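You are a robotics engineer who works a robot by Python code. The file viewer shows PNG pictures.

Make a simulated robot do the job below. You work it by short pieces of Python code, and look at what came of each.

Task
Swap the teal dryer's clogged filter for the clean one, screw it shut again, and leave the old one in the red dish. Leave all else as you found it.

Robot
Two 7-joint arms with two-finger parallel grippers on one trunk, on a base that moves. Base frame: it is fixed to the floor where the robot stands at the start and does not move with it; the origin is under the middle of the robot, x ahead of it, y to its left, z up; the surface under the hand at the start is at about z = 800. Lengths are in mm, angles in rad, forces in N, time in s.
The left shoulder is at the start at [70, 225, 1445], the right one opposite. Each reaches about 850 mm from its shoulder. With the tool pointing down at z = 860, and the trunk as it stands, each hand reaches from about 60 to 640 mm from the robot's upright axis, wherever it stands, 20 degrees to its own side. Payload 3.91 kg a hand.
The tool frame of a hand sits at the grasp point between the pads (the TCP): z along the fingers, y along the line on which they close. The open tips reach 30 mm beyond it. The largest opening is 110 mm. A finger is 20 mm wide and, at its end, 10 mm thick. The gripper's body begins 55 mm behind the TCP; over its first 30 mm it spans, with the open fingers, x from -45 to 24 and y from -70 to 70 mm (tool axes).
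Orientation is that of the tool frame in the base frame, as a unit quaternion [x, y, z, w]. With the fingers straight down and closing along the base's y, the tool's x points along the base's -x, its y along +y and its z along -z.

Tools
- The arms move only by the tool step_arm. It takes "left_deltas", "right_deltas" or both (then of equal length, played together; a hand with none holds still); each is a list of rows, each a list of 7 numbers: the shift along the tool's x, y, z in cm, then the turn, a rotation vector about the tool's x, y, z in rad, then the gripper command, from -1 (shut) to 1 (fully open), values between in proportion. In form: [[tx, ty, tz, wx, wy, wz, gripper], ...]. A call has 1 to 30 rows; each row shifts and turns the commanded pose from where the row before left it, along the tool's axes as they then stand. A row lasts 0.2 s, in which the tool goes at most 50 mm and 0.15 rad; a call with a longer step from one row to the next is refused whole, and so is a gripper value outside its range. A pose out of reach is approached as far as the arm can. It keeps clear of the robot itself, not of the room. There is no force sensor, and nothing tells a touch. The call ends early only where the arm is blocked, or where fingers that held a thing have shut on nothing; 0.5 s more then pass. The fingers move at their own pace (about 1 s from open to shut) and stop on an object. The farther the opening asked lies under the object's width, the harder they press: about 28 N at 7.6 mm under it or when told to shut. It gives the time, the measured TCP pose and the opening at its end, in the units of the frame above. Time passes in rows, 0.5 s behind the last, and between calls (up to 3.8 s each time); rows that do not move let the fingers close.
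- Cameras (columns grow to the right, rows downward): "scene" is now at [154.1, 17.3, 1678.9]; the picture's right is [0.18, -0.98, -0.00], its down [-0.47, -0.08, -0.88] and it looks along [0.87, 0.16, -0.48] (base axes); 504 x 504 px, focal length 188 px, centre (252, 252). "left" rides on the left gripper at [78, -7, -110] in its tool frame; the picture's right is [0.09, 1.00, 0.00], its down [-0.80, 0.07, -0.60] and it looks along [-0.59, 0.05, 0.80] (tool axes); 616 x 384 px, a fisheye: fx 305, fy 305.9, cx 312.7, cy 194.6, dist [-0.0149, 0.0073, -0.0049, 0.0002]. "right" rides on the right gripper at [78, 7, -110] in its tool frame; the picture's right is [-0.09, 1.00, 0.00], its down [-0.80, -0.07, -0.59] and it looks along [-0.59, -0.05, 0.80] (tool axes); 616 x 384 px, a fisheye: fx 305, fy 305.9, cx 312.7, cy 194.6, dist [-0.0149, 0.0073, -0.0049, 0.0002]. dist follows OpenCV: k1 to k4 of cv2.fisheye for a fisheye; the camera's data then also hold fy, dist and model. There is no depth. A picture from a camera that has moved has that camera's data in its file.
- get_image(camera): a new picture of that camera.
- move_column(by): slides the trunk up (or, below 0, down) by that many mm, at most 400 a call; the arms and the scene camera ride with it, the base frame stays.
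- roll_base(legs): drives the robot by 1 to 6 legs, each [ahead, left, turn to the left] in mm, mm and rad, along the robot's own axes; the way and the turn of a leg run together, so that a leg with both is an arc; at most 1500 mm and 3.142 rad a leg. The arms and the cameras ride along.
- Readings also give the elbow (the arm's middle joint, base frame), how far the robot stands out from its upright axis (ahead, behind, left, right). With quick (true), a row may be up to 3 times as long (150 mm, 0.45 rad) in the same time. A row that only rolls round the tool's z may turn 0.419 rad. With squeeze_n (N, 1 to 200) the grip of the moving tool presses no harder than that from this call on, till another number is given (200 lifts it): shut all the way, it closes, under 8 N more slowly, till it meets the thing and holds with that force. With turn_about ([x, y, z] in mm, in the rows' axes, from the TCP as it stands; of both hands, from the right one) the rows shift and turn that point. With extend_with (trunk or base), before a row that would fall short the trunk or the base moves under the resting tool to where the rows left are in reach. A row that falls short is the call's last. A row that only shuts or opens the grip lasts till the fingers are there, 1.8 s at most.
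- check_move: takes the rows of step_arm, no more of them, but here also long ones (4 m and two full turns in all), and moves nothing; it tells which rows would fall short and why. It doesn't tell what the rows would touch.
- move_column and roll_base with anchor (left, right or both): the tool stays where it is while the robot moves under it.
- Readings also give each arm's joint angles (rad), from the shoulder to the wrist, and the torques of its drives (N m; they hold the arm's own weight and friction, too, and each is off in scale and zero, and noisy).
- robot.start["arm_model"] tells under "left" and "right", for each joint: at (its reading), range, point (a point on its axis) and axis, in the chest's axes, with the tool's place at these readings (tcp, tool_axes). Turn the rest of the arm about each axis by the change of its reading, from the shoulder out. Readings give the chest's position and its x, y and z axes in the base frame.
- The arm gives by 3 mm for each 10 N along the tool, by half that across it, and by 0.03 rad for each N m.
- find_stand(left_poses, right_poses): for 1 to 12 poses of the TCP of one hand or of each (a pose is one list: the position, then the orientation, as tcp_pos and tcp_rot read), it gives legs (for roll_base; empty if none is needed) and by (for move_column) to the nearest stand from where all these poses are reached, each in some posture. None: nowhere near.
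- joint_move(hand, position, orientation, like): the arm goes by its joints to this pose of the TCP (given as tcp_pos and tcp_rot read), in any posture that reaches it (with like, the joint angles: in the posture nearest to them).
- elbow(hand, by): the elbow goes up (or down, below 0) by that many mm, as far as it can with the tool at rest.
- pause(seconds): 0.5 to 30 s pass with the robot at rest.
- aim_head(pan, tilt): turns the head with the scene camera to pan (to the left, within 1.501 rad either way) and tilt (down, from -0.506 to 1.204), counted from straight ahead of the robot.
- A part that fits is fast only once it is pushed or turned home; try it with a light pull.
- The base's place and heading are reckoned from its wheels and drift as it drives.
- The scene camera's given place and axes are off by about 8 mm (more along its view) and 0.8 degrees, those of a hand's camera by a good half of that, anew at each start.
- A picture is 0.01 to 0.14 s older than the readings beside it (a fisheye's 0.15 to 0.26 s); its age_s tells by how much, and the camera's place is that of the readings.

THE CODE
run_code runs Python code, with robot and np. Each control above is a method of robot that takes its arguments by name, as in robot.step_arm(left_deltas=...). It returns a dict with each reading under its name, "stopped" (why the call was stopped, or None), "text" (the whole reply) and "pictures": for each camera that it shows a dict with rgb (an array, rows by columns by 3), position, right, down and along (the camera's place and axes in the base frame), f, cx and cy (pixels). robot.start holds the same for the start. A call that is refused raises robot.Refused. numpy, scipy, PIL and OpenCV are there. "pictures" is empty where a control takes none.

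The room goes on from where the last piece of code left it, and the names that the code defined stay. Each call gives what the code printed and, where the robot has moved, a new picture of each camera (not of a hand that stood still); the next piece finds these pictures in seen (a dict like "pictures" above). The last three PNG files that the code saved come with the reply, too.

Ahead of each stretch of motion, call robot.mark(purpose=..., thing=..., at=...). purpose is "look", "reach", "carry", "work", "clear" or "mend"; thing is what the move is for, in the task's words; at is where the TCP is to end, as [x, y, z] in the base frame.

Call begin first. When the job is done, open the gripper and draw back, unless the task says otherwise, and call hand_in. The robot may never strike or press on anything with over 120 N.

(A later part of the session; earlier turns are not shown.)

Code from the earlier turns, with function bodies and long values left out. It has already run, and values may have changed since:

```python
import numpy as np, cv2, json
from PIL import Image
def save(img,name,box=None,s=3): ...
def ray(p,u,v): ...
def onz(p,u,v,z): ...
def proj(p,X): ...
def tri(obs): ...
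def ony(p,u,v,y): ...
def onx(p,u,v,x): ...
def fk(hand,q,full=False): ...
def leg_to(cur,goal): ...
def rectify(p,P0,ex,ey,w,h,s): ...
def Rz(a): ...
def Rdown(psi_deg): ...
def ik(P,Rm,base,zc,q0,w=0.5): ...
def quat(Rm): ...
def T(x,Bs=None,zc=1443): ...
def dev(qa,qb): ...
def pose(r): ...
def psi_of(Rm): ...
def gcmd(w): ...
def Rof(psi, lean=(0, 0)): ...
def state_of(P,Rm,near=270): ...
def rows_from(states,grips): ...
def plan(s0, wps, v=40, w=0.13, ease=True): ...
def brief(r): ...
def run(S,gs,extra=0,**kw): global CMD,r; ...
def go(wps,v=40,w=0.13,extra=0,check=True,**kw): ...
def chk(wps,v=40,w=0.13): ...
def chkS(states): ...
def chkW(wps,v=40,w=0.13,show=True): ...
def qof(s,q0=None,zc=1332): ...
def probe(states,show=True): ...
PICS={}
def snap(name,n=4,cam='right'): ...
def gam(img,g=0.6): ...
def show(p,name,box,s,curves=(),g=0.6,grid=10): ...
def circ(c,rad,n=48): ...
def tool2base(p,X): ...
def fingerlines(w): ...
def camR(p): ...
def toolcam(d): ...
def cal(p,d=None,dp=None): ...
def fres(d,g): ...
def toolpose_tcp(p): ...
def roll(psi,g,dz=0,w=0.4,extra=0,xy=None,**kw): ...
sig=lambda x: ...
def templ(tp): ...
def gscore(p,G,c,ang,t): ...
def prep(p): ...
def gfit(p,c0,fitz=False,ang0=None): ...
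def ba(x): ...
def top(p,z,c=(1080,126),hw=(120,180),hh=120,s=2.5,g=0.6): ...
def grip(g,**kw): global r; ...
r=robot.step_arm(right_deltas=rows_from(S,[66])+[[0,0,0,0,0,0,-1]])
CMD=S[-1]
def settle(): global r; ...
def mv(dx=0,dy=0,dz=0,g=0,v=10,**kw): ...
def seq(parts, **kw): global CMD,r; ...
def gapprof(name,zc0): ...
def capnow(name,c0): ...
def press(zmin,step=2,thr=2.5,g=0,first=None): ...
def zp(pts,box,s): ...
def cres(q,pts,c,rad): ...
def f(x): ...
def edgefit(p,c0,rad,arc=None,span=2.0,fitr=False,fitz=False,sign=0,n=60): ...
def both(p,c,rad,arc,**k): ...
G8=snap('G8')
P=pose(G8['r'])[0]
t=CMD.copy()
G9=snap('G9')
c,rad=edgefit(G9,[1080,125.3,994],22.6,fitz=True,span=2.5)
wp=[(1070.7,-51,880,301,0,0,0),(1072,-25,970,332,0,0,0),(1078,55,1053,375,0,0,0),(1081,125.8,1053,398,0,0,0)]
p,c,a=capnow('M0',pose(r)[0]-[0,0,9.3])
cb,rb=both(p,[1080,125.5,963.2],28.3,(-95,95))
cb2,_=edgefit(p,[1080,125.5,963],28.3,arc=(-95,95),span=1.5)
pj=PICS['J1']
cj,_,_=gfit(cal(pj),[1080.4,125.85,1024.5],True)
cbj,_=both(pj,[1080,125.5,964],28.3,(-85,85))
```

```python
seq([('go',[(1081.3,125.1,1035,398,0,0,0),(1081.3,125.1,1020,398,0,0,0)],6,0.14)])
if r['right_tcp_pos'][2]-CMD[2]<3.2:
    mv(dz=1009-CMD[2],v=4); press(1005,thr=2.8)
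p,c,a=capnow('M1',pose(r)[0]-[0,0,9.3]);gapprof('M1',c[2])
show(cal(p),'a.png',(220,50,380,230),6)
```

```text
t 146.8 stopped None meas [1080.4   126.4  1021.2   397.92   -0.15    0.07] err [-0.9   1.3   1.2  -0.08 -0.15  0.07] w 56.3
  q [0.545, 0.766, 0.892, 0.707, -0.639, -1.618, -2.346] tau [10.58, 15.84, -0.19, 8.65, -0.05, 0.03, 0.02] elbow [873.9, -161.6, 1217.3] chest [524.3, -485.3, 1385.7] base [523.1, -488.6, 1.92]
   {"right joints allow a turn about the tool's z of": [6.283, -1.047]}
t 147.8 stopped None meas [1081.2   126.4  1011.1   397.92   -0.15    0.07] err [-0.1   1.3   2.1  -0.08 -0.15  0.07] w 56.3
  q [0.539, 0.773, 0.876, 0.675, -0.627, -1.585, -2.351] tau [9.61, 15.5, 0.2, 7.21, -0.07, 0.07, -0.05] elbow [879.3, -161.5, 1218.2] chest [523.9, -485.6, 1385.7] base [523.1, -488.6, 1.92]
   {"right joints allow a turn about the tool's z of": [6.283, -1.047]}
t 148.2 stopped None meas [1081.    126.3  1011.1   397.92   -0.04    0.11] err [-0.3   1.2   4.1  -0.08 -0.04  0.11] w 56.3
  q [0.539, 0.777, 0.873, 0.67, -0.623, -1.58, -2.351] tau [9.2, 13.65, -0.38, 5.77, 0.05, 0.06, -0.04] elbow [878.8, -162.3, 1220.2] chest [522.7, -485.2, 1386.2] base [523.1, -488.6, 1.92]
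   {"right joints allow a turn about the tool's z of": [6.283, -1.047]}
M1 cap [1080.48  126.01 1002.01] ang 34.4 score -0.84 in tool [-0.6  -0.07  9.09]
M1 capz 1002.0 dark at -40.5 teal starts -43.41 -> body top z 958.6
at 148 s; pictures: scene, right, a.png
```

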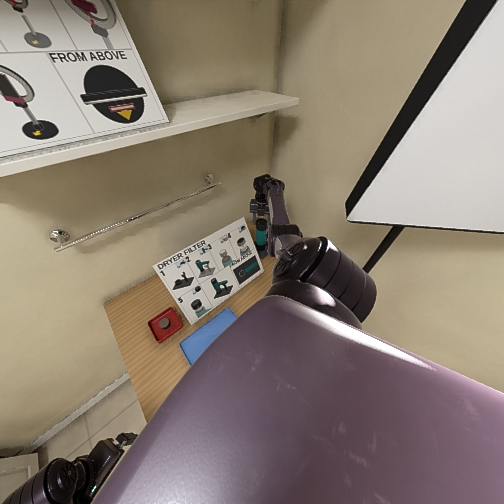

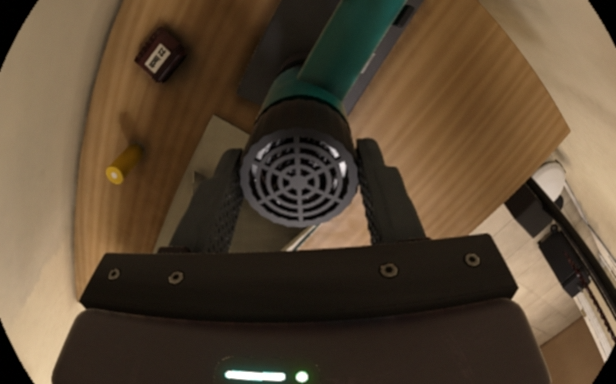

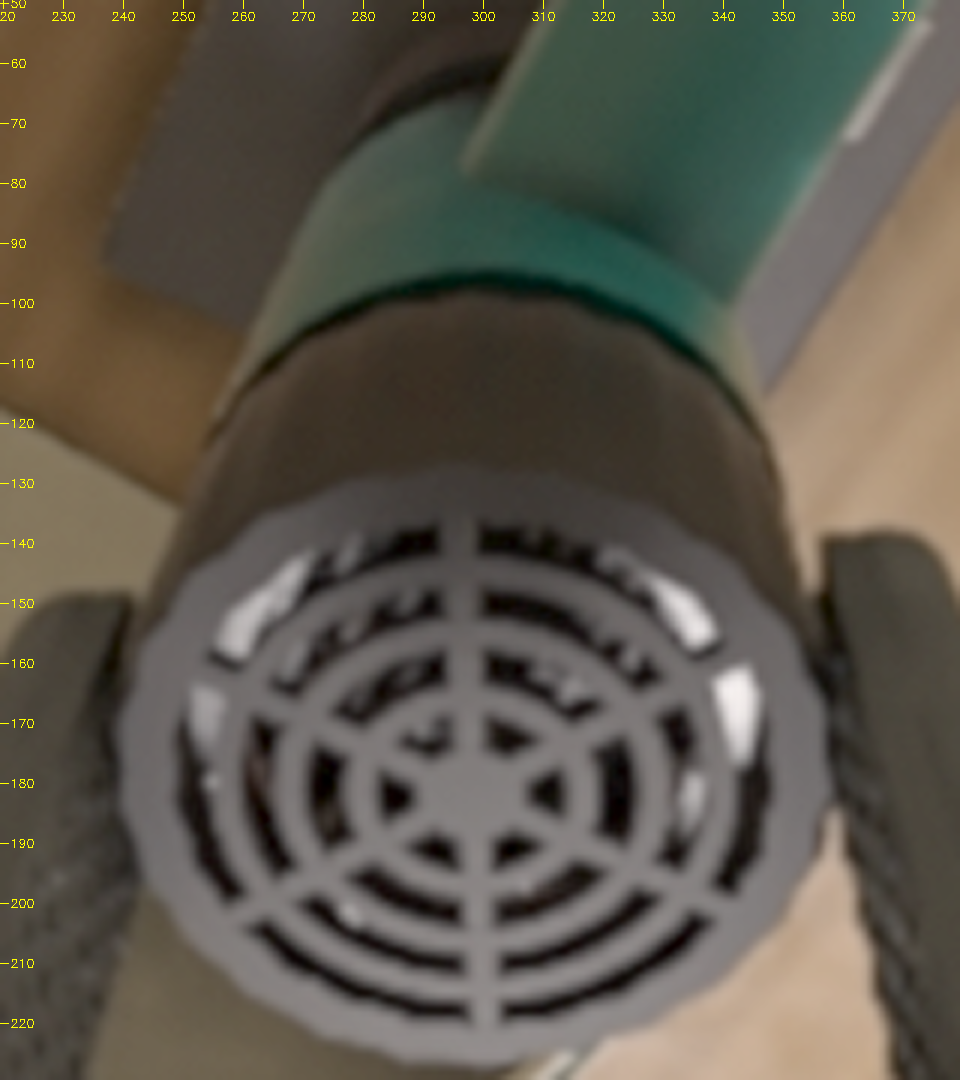

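```python
robot.mark(purpose="work",thing="teal dryer's cap (screw shut)",at=[1081.1,125.6,1006.3])
seq([('go',[(1081.1,125.6,1006.3,68,0,0,0)],10,0.25),('grip',72)])
p,c,a=capnow('M2',pose(r)[0]-[0,0,8]);gapprof('M2',c[2])
Image.fromarray(np.hstack([top(PICS['E0'],806),top(p,806)])).save('a.png')
```

```text
t 154.6 stopped None meas [1080.    126.   1008.2    68.14   -0.16    0.03] err [-1.1   0.4   1.9   0.14 -0.16  0.03] w 72.2
  q [0.979, 0.775, 0.733, 0.278, 1.068, -1.267, 1.838] tau [13.3, 10.0, -2.09, 7.71, -0.01, -0.05, -0.05] elbow [856.2, -106.3, 1284.6] chest [523.4, -483.3, 1384.8] base [523.1, -488.6, 1.92]
   {"right joints allow a turn about the tool's z of": [1.047, -6.283]}
M2 cap [1079.78  125.89  999.77] ang 4.3 score -0.85 in tool [-0.18 -0.14  8.43]
M2 capz 999.8 dark at -38.5 teal starts -41.16 -> body top z 958.6
at 155 s; pictures: scene, right, a.png
```

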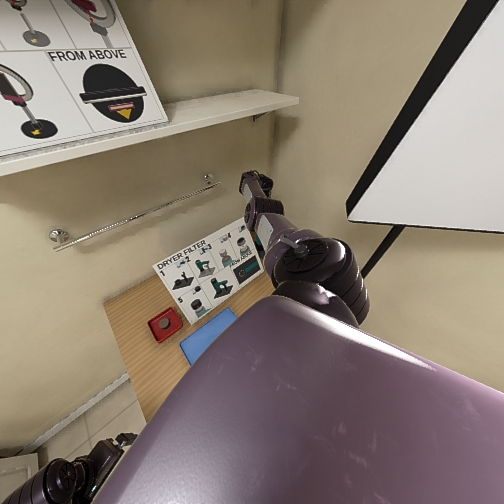

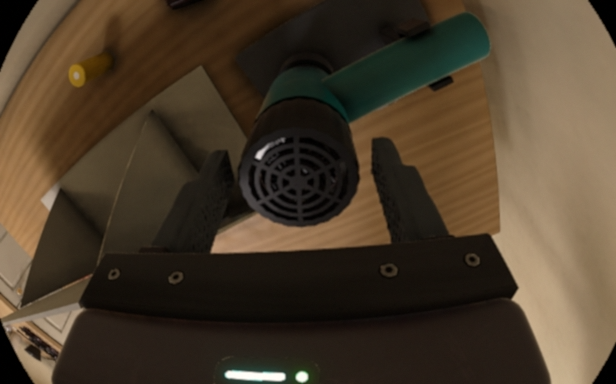

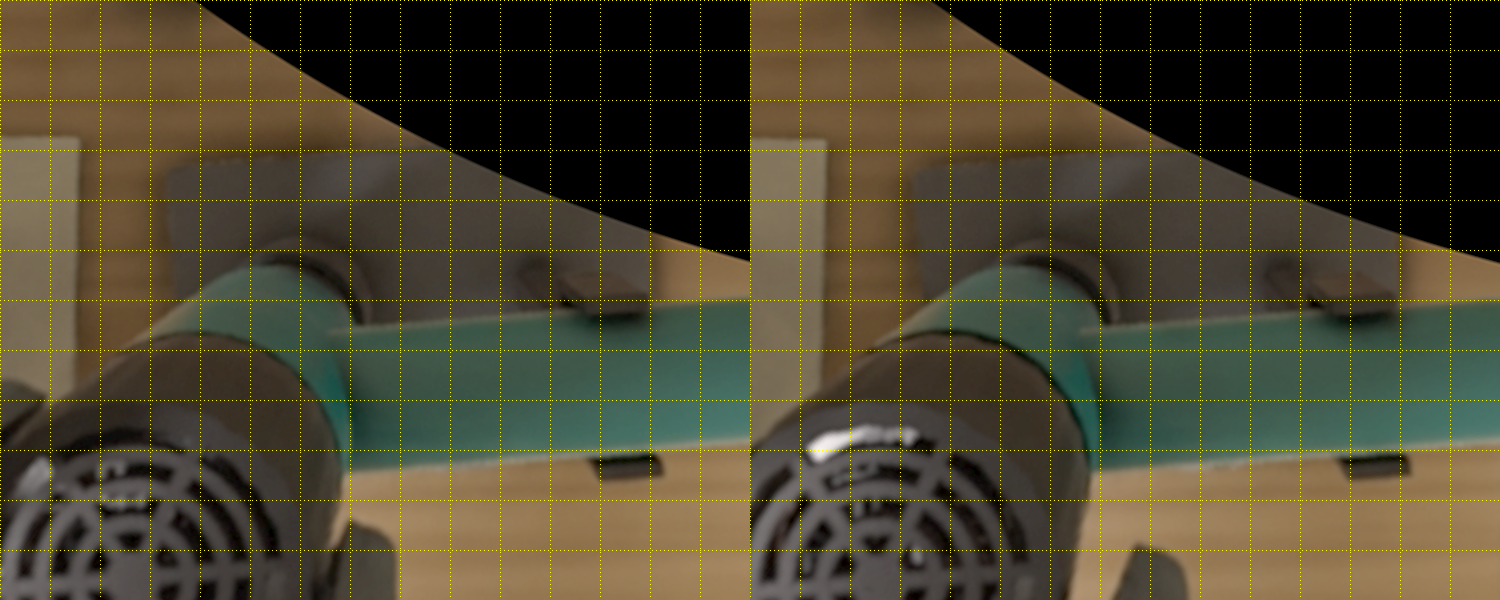

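```python
robot.mark(purpose="reach",thing="teal dryer's cap (second closing stroke)",at=[1081.0,126.0,1007.5])
seq([('go',[(1081.0,126.0,1007.5,398,0,0,72)],10,0.35)]);settle()
p,c,a=capnow('M3',pose(r)[0]-[0,0,9]);off=c-pose(p['r'])[0];print(off)
if np.hypot(*off[:2])<1.6:
    robot.mark(purpose="work",thing="teal dryer's cap (screw shut)",at=[1081.0,125.8,1004.8])
    seq([('grip',0),('go',[(1081.0,125.8,1004.8,78,0,0,0)],10,0.25)])
    grip(72)
    p,c,a=capnow('M4',pose(r)[0]-[0,0,9]);gapprof('M4',c[2])
    Image.fromarray(np.hstack([top(PICS['E0'],806),top(p,806)])).save('a.png')
```

```text
t 158.6 stopped None meas [1079.5   125.3  1009.4   398.28    0.     -0.36] err [-1.5  -0.7   1.9   0.28  0.   -0.36] w 72.2
  q [0.644, 0.941, 0.651, 0.403, -1.009, -1.396, -1.965] tau [11.28, 15.68, 0.75, 7.45, -0.01, 0.04, -0.02] elbow [907.6, -153.5, 1259.8] chest [523.7, -483.7, 1384.9] base [523.1, -488.6, 1.92]
   {"right joints allow a turn about the tool's z of": [6.283, -1.047]}
M3 cap [1079.69  126.05  999.06] ang 4.4 score -0.78 in tool [ 0.59 -0.43 10.24]
[  0.19   0.65 -10.24]
t 165.1 stopped None meas [1079.9   125.9  1007.2    77.98    0.23   -0.11] err [-1.1   0.1   2.4  -0.02  0.23 -0.11] w 56.4
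  q [0.958, 0.764, 0.73, 0.304, 1.063, -1.278, 1.672] tau [14.33, 9.63, -1.63, 6.52, -0.15, -0.85, 0.01] elbow [853.6, -104.4, 1279.0] chest [523.6, -483.5, 1385.2] base [523.1, -488.7, 1.918]
   {"right joints allow a turn about the tool's z of": [1.222, -6.283]}
t 165.9 stopped None meas [1080.2   125.7  1006.1    77.91    0.      0.  ] err [-0.8  -0.1   1.3  -0.09  0.    0.  ] w 72.3
  q [0.958, 0.768, 0.733, 0.3, 1.058, -1.281, 1.676] tau [14.11, 10.79, -2.06, 7.23, -0.18, -0.11, -0.01] elbow [851.1, -103.8, 1279.9] chest [523.5, -483.4, 1385.2] base [523.1, -488.6, 1.92]
   {"right joints allow a turn about the tool's z of": [1.222, -6.283]}
M4 cap [1081.3   125.33  996.72] ang 44.2 score -0.81 in tool [-0.13  1.16  9.38]
M4 capz 996.7 dark at -36.5 teal starts -38.74 -> body top z 958.0
at 166 s; pictures: scene, right, a.png
```

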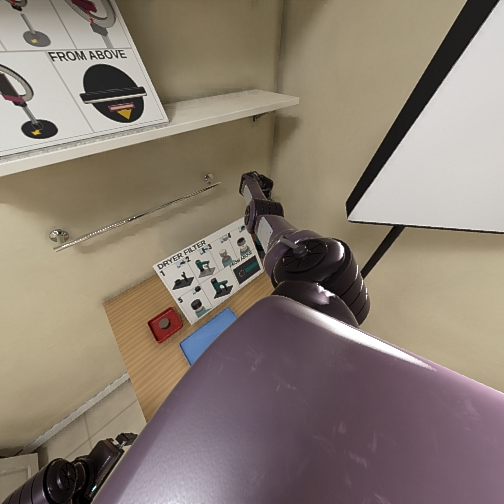

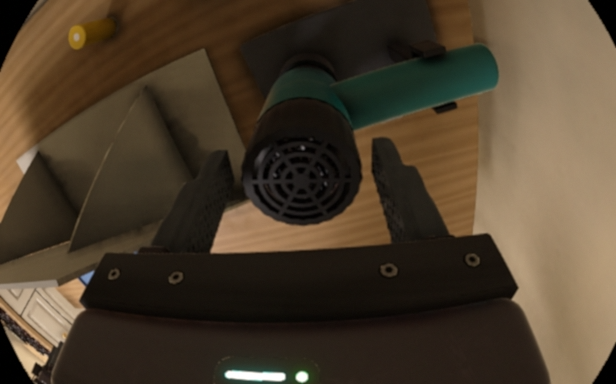

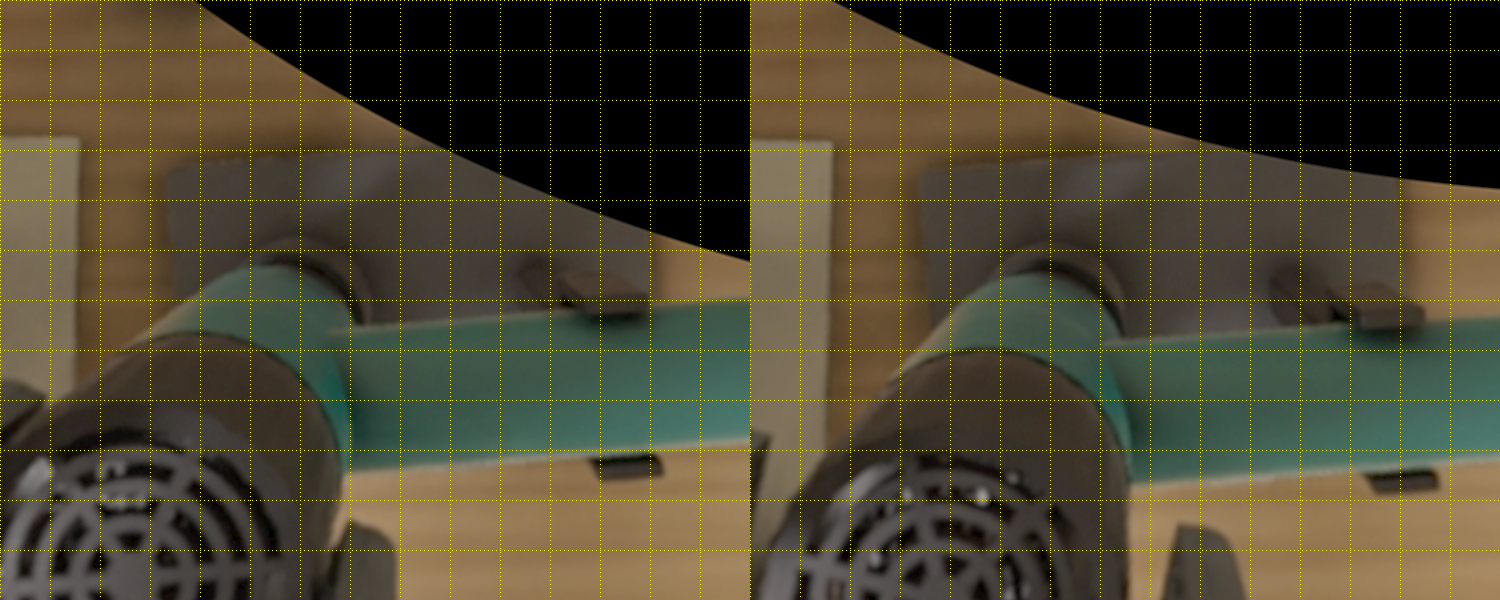

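```python
def handle_ang(p):
    s=2;im=rectify(cal(p),[1130,190,925],[1,0,0],[0,-1,0],100,120,s).astype(float)
    m=(im[...,1]-im[...,0])>0.35*im[...,1]; m&=im[...,1]>25
    xs=[];ys=[]
    for j in list(range(130,156)):
        i=np.where(m[:,j])[0]
        if len(i)>40: xs.append(1130+j/s);ys.append(190-(i.min()+i.max())/2/s)
    return round(float(np.degrees(np.arctan2(np.mean(ys)-125.6,np.mean(xs)-1080.3))),1) if xs else None
print('handle',[ (n,handle_ang(PICS[n])) for n in ('A','B','E0','G0','G2','G8','M2','M4')])
robot.mark(purpose="reach",thing="teal dryer's cap (last stroke)",at=[1081.3,125.9,1005])
seq([('go',[(1081.3,125.9,1005,150,0,0,72)],10,0.35),('grip',0)])
p,c,a=capnow('T0',pose(r)[0]-[0,0,9]);print('handle',handle_ang(p))
robot.mark(purpose="work",thing="teal dryer's cap (screw shut)",at=[1081.3,125.9,1004])
def tighten(dpsi,name):
    t=CMD.copy();seq([('go',[(t[0],t[1],t[2]-dpsi/100,t[3]-dpsi,0,0,0)],10,0.1)])
    p,c,a=capnow(name,pose(r)[0]-[0,0,9]);h=handle_ang(p)
    rel=(a-psi_of(pose(p['r'])[1]))%60
    print('   psi',CMD[3],'grille in hand',round(rel,1),'handle',h,'tau7',r['right_joint torques'][6]);return rel,h,r['right_joint torques'][6]
rel0=(a-psi_of(pose(p['r'])[1]))%60;print(rel0)
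for i,d in enumerate((15,15,15,15,10,10,10)):
    rel,h,t7=tighten(d,'T%d'%(i+1))
    if abs(t7)>0.2 or abs((rel-rel0+30)%60-30)>2 or (h is not None and h<-2) or r['stopped']: break
Image.fromarray(np.hstack([top(PICS['E0'],806),top(PICS['T%d'%(i+1)],806)])).save('a.png')
```

```text
handle [('A', 6.2), ('B', 5.9), ('E0', 4.3), ('G0', 4.4), ('G2', 5.7), ('G8', 5.7), ('M2', 4.0), ('M4', 3.3)]
t 168.4 stopped None meas [1081.1   126.1  1007.8   150.09   -0.11    0.03] err [-0.2   0.2   2.8   0.09 -0.11  0.03] w 55.7
  q [0.721, 0.709, 0.677, 0.579, 0.817, -1.525, 0.689] tau [12.67, 12.95, -1.09, 8.14, 0.06, -0.17, -0.01] elbow [849.3, -129.6, 1232.1] chest [524.4, -483.5, 1385.8] base [523.1, -488.6, 1.92]
   {"right joints allow a turn about the tool's z of": [2.618, -5.411]}
T0 cap [1080.67  126.26  997.64] ang 44.4 score -0.72 in tool [ 0.43 -0.07 10.17]
handle None
14.309142319125627
t 169.5 stopped None meas [1081.    126.3  1007.6   135.08   -0.04   -0.11] err [-0.3   0.4   2.75  0.08 -0.04 -0.11] w 55.7
  q [0.777, 0.721, 0.674, 0.513, 0.899, -1.482, 0.866] tau [13.89, 11.72, -1.87, 7.62, 0.05, -0.29, 0.05] elbow [847.1, -123.1, 1242.9] chest [524.5, -483.3, 1385.8] base [523.1, -488.6, 1.92]
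   {"right joints allow a turn about the tool's z of": [2.269, -5.585]}
T1 cap [1080.54  126.62  997.53] ang 29.5 score -0.72 in tool [ 0.56 -0.08 10.07]
   psi 135.0 grille in hand 14.4 handle None tau7 0.05
t 170.7 stopped None meas [1080.9   124.5  1006.4   120.     -0.02   -0.26] err [-0.4  -1.4   1.7  -0.   -0.02 -0.26] w 55.7
  q [0.84, 0.737, 0.679, 0.436, 0.955, -1.424, 1.068] tau [13.91, 11.61, -1.89, 8.13, -0.08, -0.02, 0.04] elbow [849.3, -116.9, 1256.2] chest [524.3, -483.7, 1385.8] base [523.1, -488.6, 1.92]
   {"right joints allow a turn about the tool's z of": [2.094, -5.934]}
T2 cap [1080.53  124.96  996.47] ang 14.7 score -0.72 in tool [ 0.63 -0.07  9.92]
   psi 120.0 grille in hand 14.7 handle 1.8 tau7 0.04
t 172.0 stopped None meas [1080.9   124.7  1006.6   104.95    0.18   -0.14] err [-0.4  -1.2   2.05 -0.05  0.18 -0.14] w 55.7
  q [0.885, 0.744, 0.7, 0.387, 1.014, -1.367, 1.264] tau [13.46, 10.88, -1.28, 6.89, -0.15, 0.0, 0.03] elbow [850.6, -110.3, 1264.0] chest [524.2, -484.0, 1385.9] base [523.1, -488.6, 1.918]
   {"right joints allow a turn about the tool's z of": [1.745, -6.109]}
T3 cap [1080.77  125.29  996.67] ang 59.2 score -0.7 in tool [0.63 0.   9.93]
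   psi 105.0 grille in hand 14.2 handle 2.6 tau7 0.03
t 173.1 stopped None meas [1080.1   125.5  1007.2    90.32   -0.16   -0.49] err [-1.2  -0.4   2.8   0.32 -0.16 -0.49] w 55.7
  q [0.941, 0.766, 0.71, 0.312, 1.025, -1.314, 1.501] tau [14.0, 11.07, -1.89, 7.48, 0.09, -0.18, 0.12] elbow [851.4, -107.7, 1277.1] chest [524.2, -483.8, 1385.8] base [523.1, -488.6, 1.92]
   {"right joints allow a turn about the tool's z of": [1.571, -6.283]}
T4 cap [1080.11  126.17  997.43] ang 44.6 score -0.77 in tool [0.76 0.04 9.77]
   psi 90.0 grille in hand 14.2 handle 1.3 tau7 0.12
t 174.1 stopped None meas [1080.1   125.2  1007.1    80.18   -0.18   -0.15] err [-1.2  -0.7   2.8   0.18 -0.18 -0.15] w 55.7
  q [0.963, 0.775, 0.73, 0.284, 1.044, -1.279, 1.648] tau [13.62, 11.49, -1.89, 7.63, 0.17, 0.3, 0.15] elbow [856.6, -105.2, 1280.9] chest [523.9, -483.5, 1385.9] base [523.1, -488.6, 1.92]
   {"right joints allow a turn about the tool's z of": [1.396, -6.283]}
T5 cap [1080.2   125.74  997.06] ang 34.5 score -0.79 in tool [ 0.58  0.03 10.04]
   psi 80.0 grille in hand 14.3 handle 1.7 tau7 0.15
t 174.9 stopped None meas [1079.6   127.2  1006.5    71.93   -0.07    0.09] err [-1.7   1.3   2.3   1.93 -0.07  0.09] w 56.1
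  q [0.986, 0.782, 0.74, 0.26, 1.047, -1.25, 1.787] tau [12.62, 10.43, -1.18, 6.95, 1.25, 0.04, 1.07] elbow [856.7, -104.3, 1283.5] chest [524.2, -483.5, 1386.1] base [523.1, -488.6, 1.92]
   {"right joints allow a turn about the tool's z of": [1.222, -6.283]}
T6 cap [1080.08  128.76  997.08] ang 28.9 score -0.78 in tool [ 1.62 -0.01  9.43]
   psi 70.0 grille in hand 17.0 handle 0.8 tau7 1.07
at 175 s; pictures: scene, right, a.png
```

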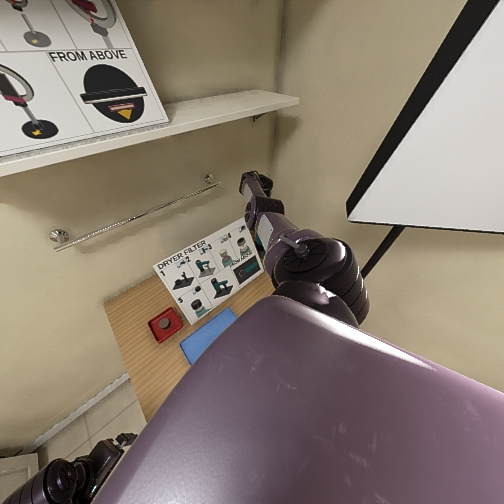

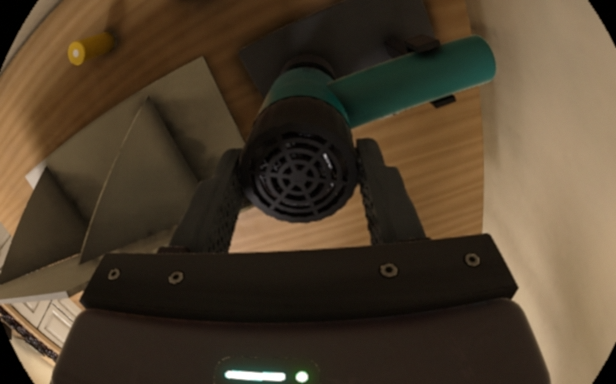

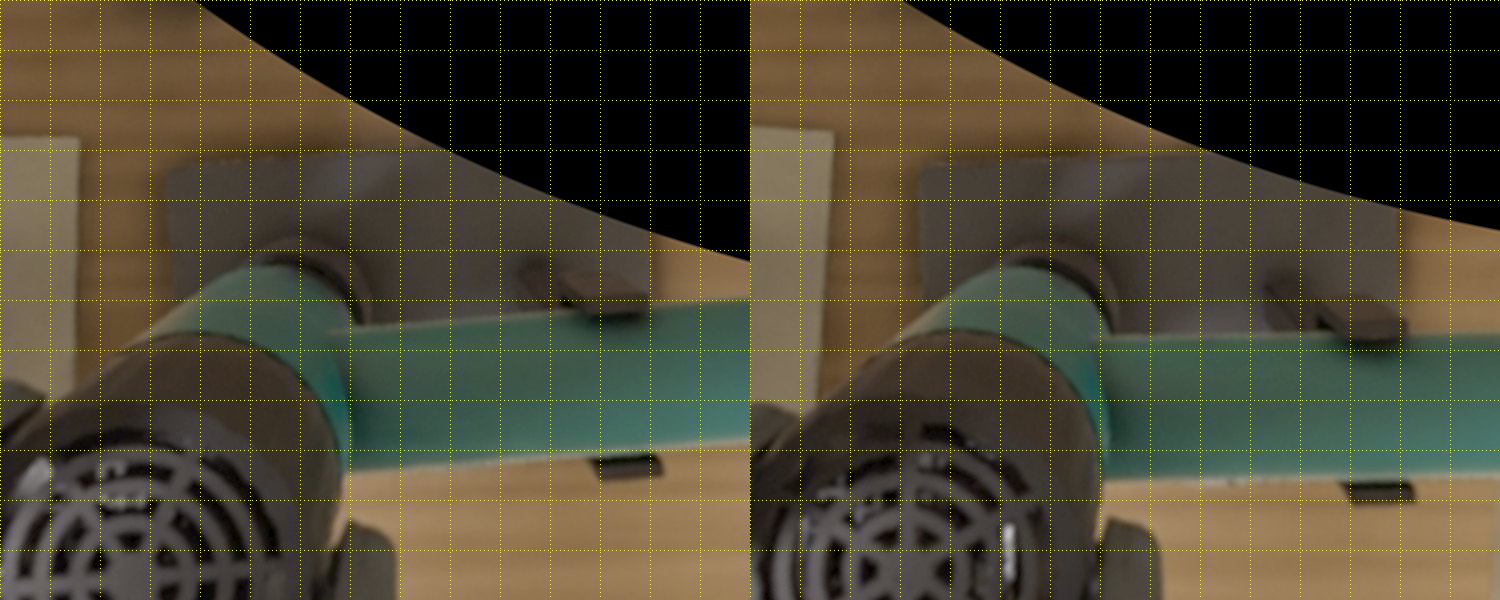

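```python
robot.mark(purpose="clear",thing="teal dryer's cap",at=[1081,126,1060])
grip(80)
p,c,a=capnow('Z0',997);gapprof('Z0',997);gapprof('E0',997);print('handle',handle_ang(p))
Image.fromarray(np.hstack([top(PICS['E0'],806),top(p,806)])).save('a.png')
t=CMD.copy()
for wp in ([(t[0],t[1],1050,70,0,0,90),(1080,60,1095,75,0,0,110),(1060,-10,1095,80,5,5,110)],
           [(t[0],t[1],1050,70,0,0,90),(1082,60,1075,70,3,3,110),(1070,-30,1060,70,10,10,110)]):
    chkW(wp)
```

```text
t 175.7 stopped None meas [1080.5   125.8  1008.2    69.96   -0.09   -0.07] err [-0.8  -0.1   4.   -0.04 -0.09 -0.07] w 80.5
  q [0.986, 0.78, 0.745, 0.262, 1.063, -1.246, 1.806] tau [14.12, 10.48, -2.17, 7.1, -0.07, -0.02, 0.04] elbow [857.3, -105.4, 1288.1] chest [524.7, -484.0, 1386.0] base [523.1, -488.7, 1.918]
   {"right joints allow a turn about the tool's z of": [1.222, -6.283]}
Z0 cap [1080.48  125.48  998.38] ang 33.0 score -0.77 in tool [-0.29  0.1   9.82]
Z0 capz 998.4 dark at -36.5 teal starts -38.72 -> body top z 959.7
E0 capz 996.8 dark at -36.5 teal starts -38.84 -> body top z 958.0
handle 3.1
   every row is in reach
   every row is in reach
at 176 s; pictures: scene, right, a.png
```

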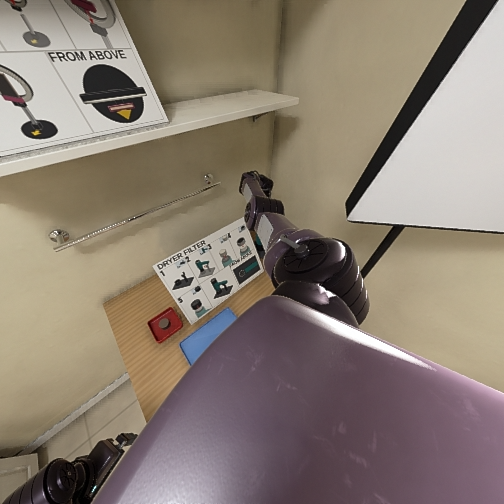

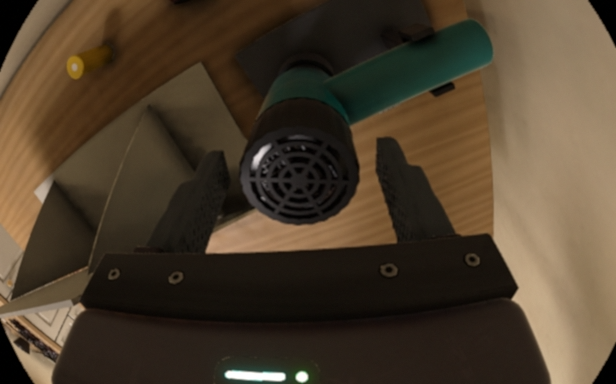

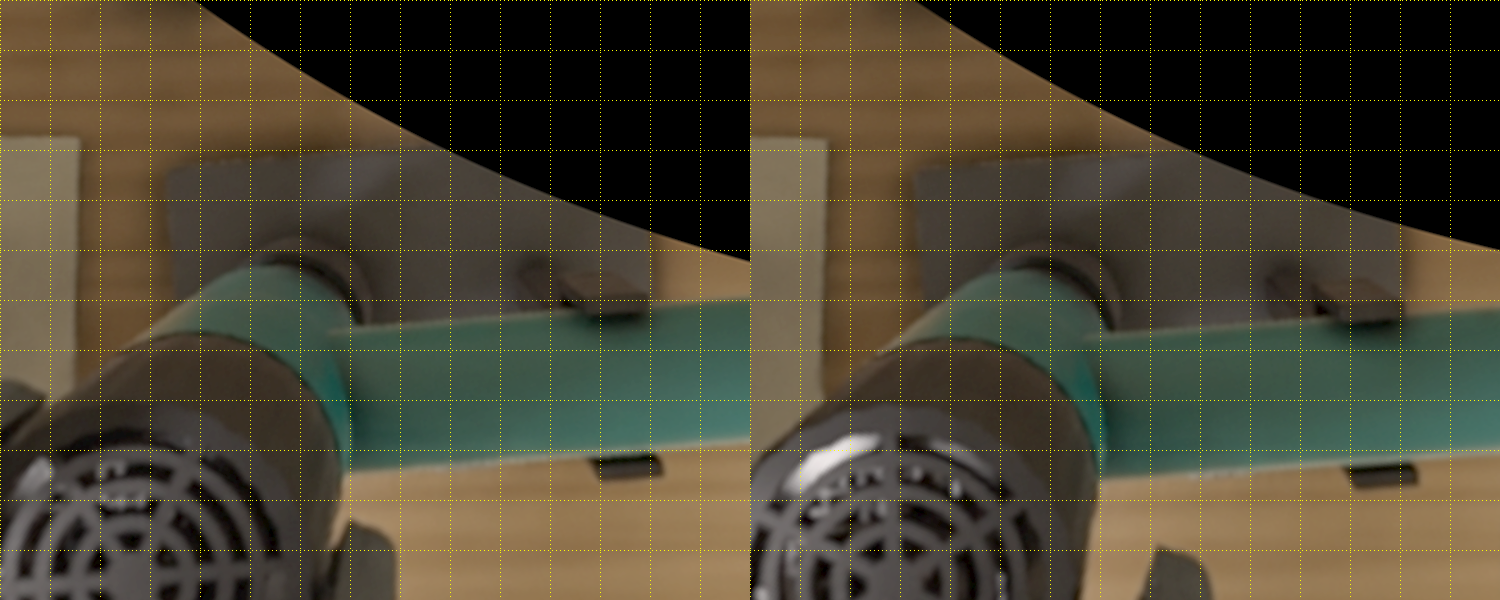

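```python
robot.mark(purpose="clear",thing="teal dryer",at=[1070,-30,1060])
go([(t[0],t[1],1050,70,0,0,80),(1082,60,1075,70,3,3,110),(1070,-30,1060,70,10,10,110)],v=30)
SF=snap('SF',cam='scene')
save(SF['rgb'],'a.png',(100,190,330,400),5)
LF=snap('LF',cam='left');save(LF['rgb'],'b.png',(0,60,260,340),3)
```

```text
t 179.7 stopped None meas [1069.2   -30.8  1062.8    69.81   10.15    9.74] err [-0.8  -0.8   2.8  -0.19  0.15 -0.26] w 110.0
  q [0.014, 0.318, 1.049, 1.745, 0.522, -1.815, 2.295] tau [5.63, 13.29, 0.55, 7.6, -0.13, 0.27, 0.03] elbow [806.5, -293.2, 1107.3] chest [522.7, -486.4, 1386.0] base [523.1, -488.6, 1.92]
   {"right joints allow a turn about the tool's z of": [1.222, -2.269]}
at 180 s; pictures: scene, right, a.png, b.png
```

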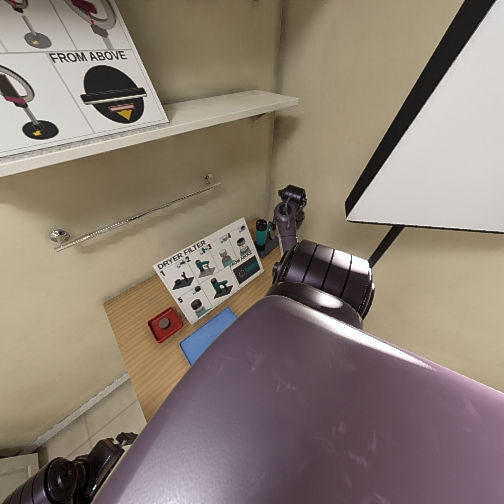

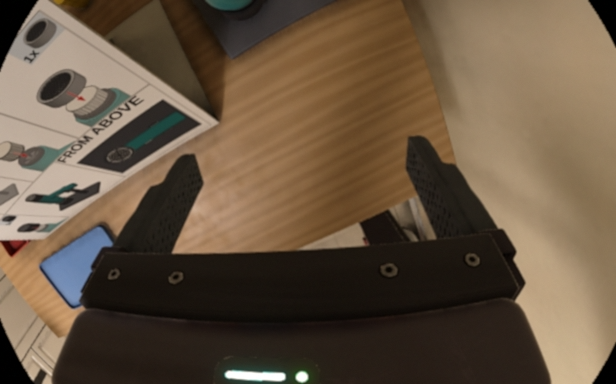

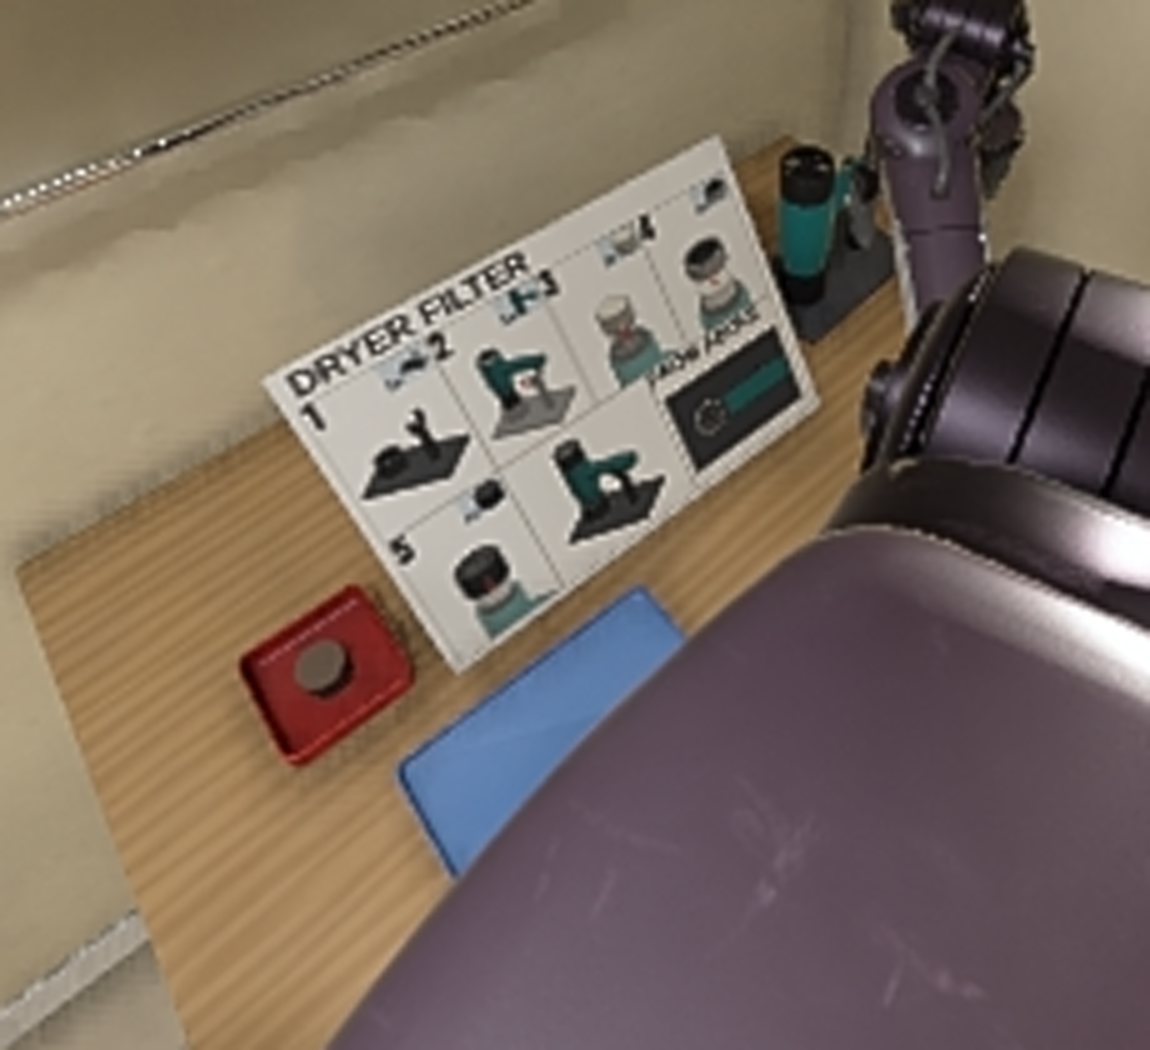

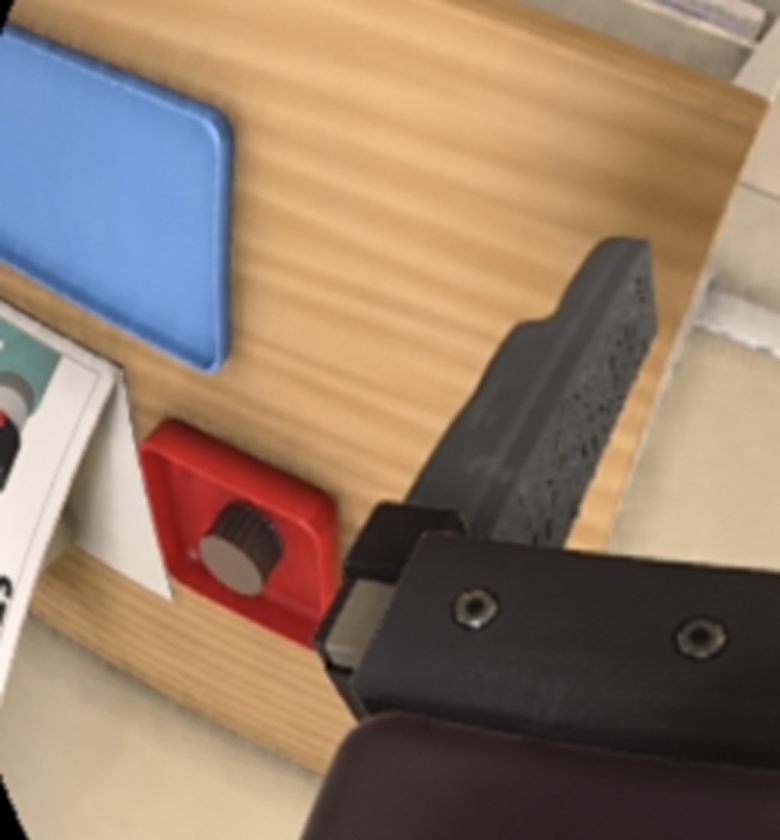

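Request:
hand_in()

```text
Handed in.
```

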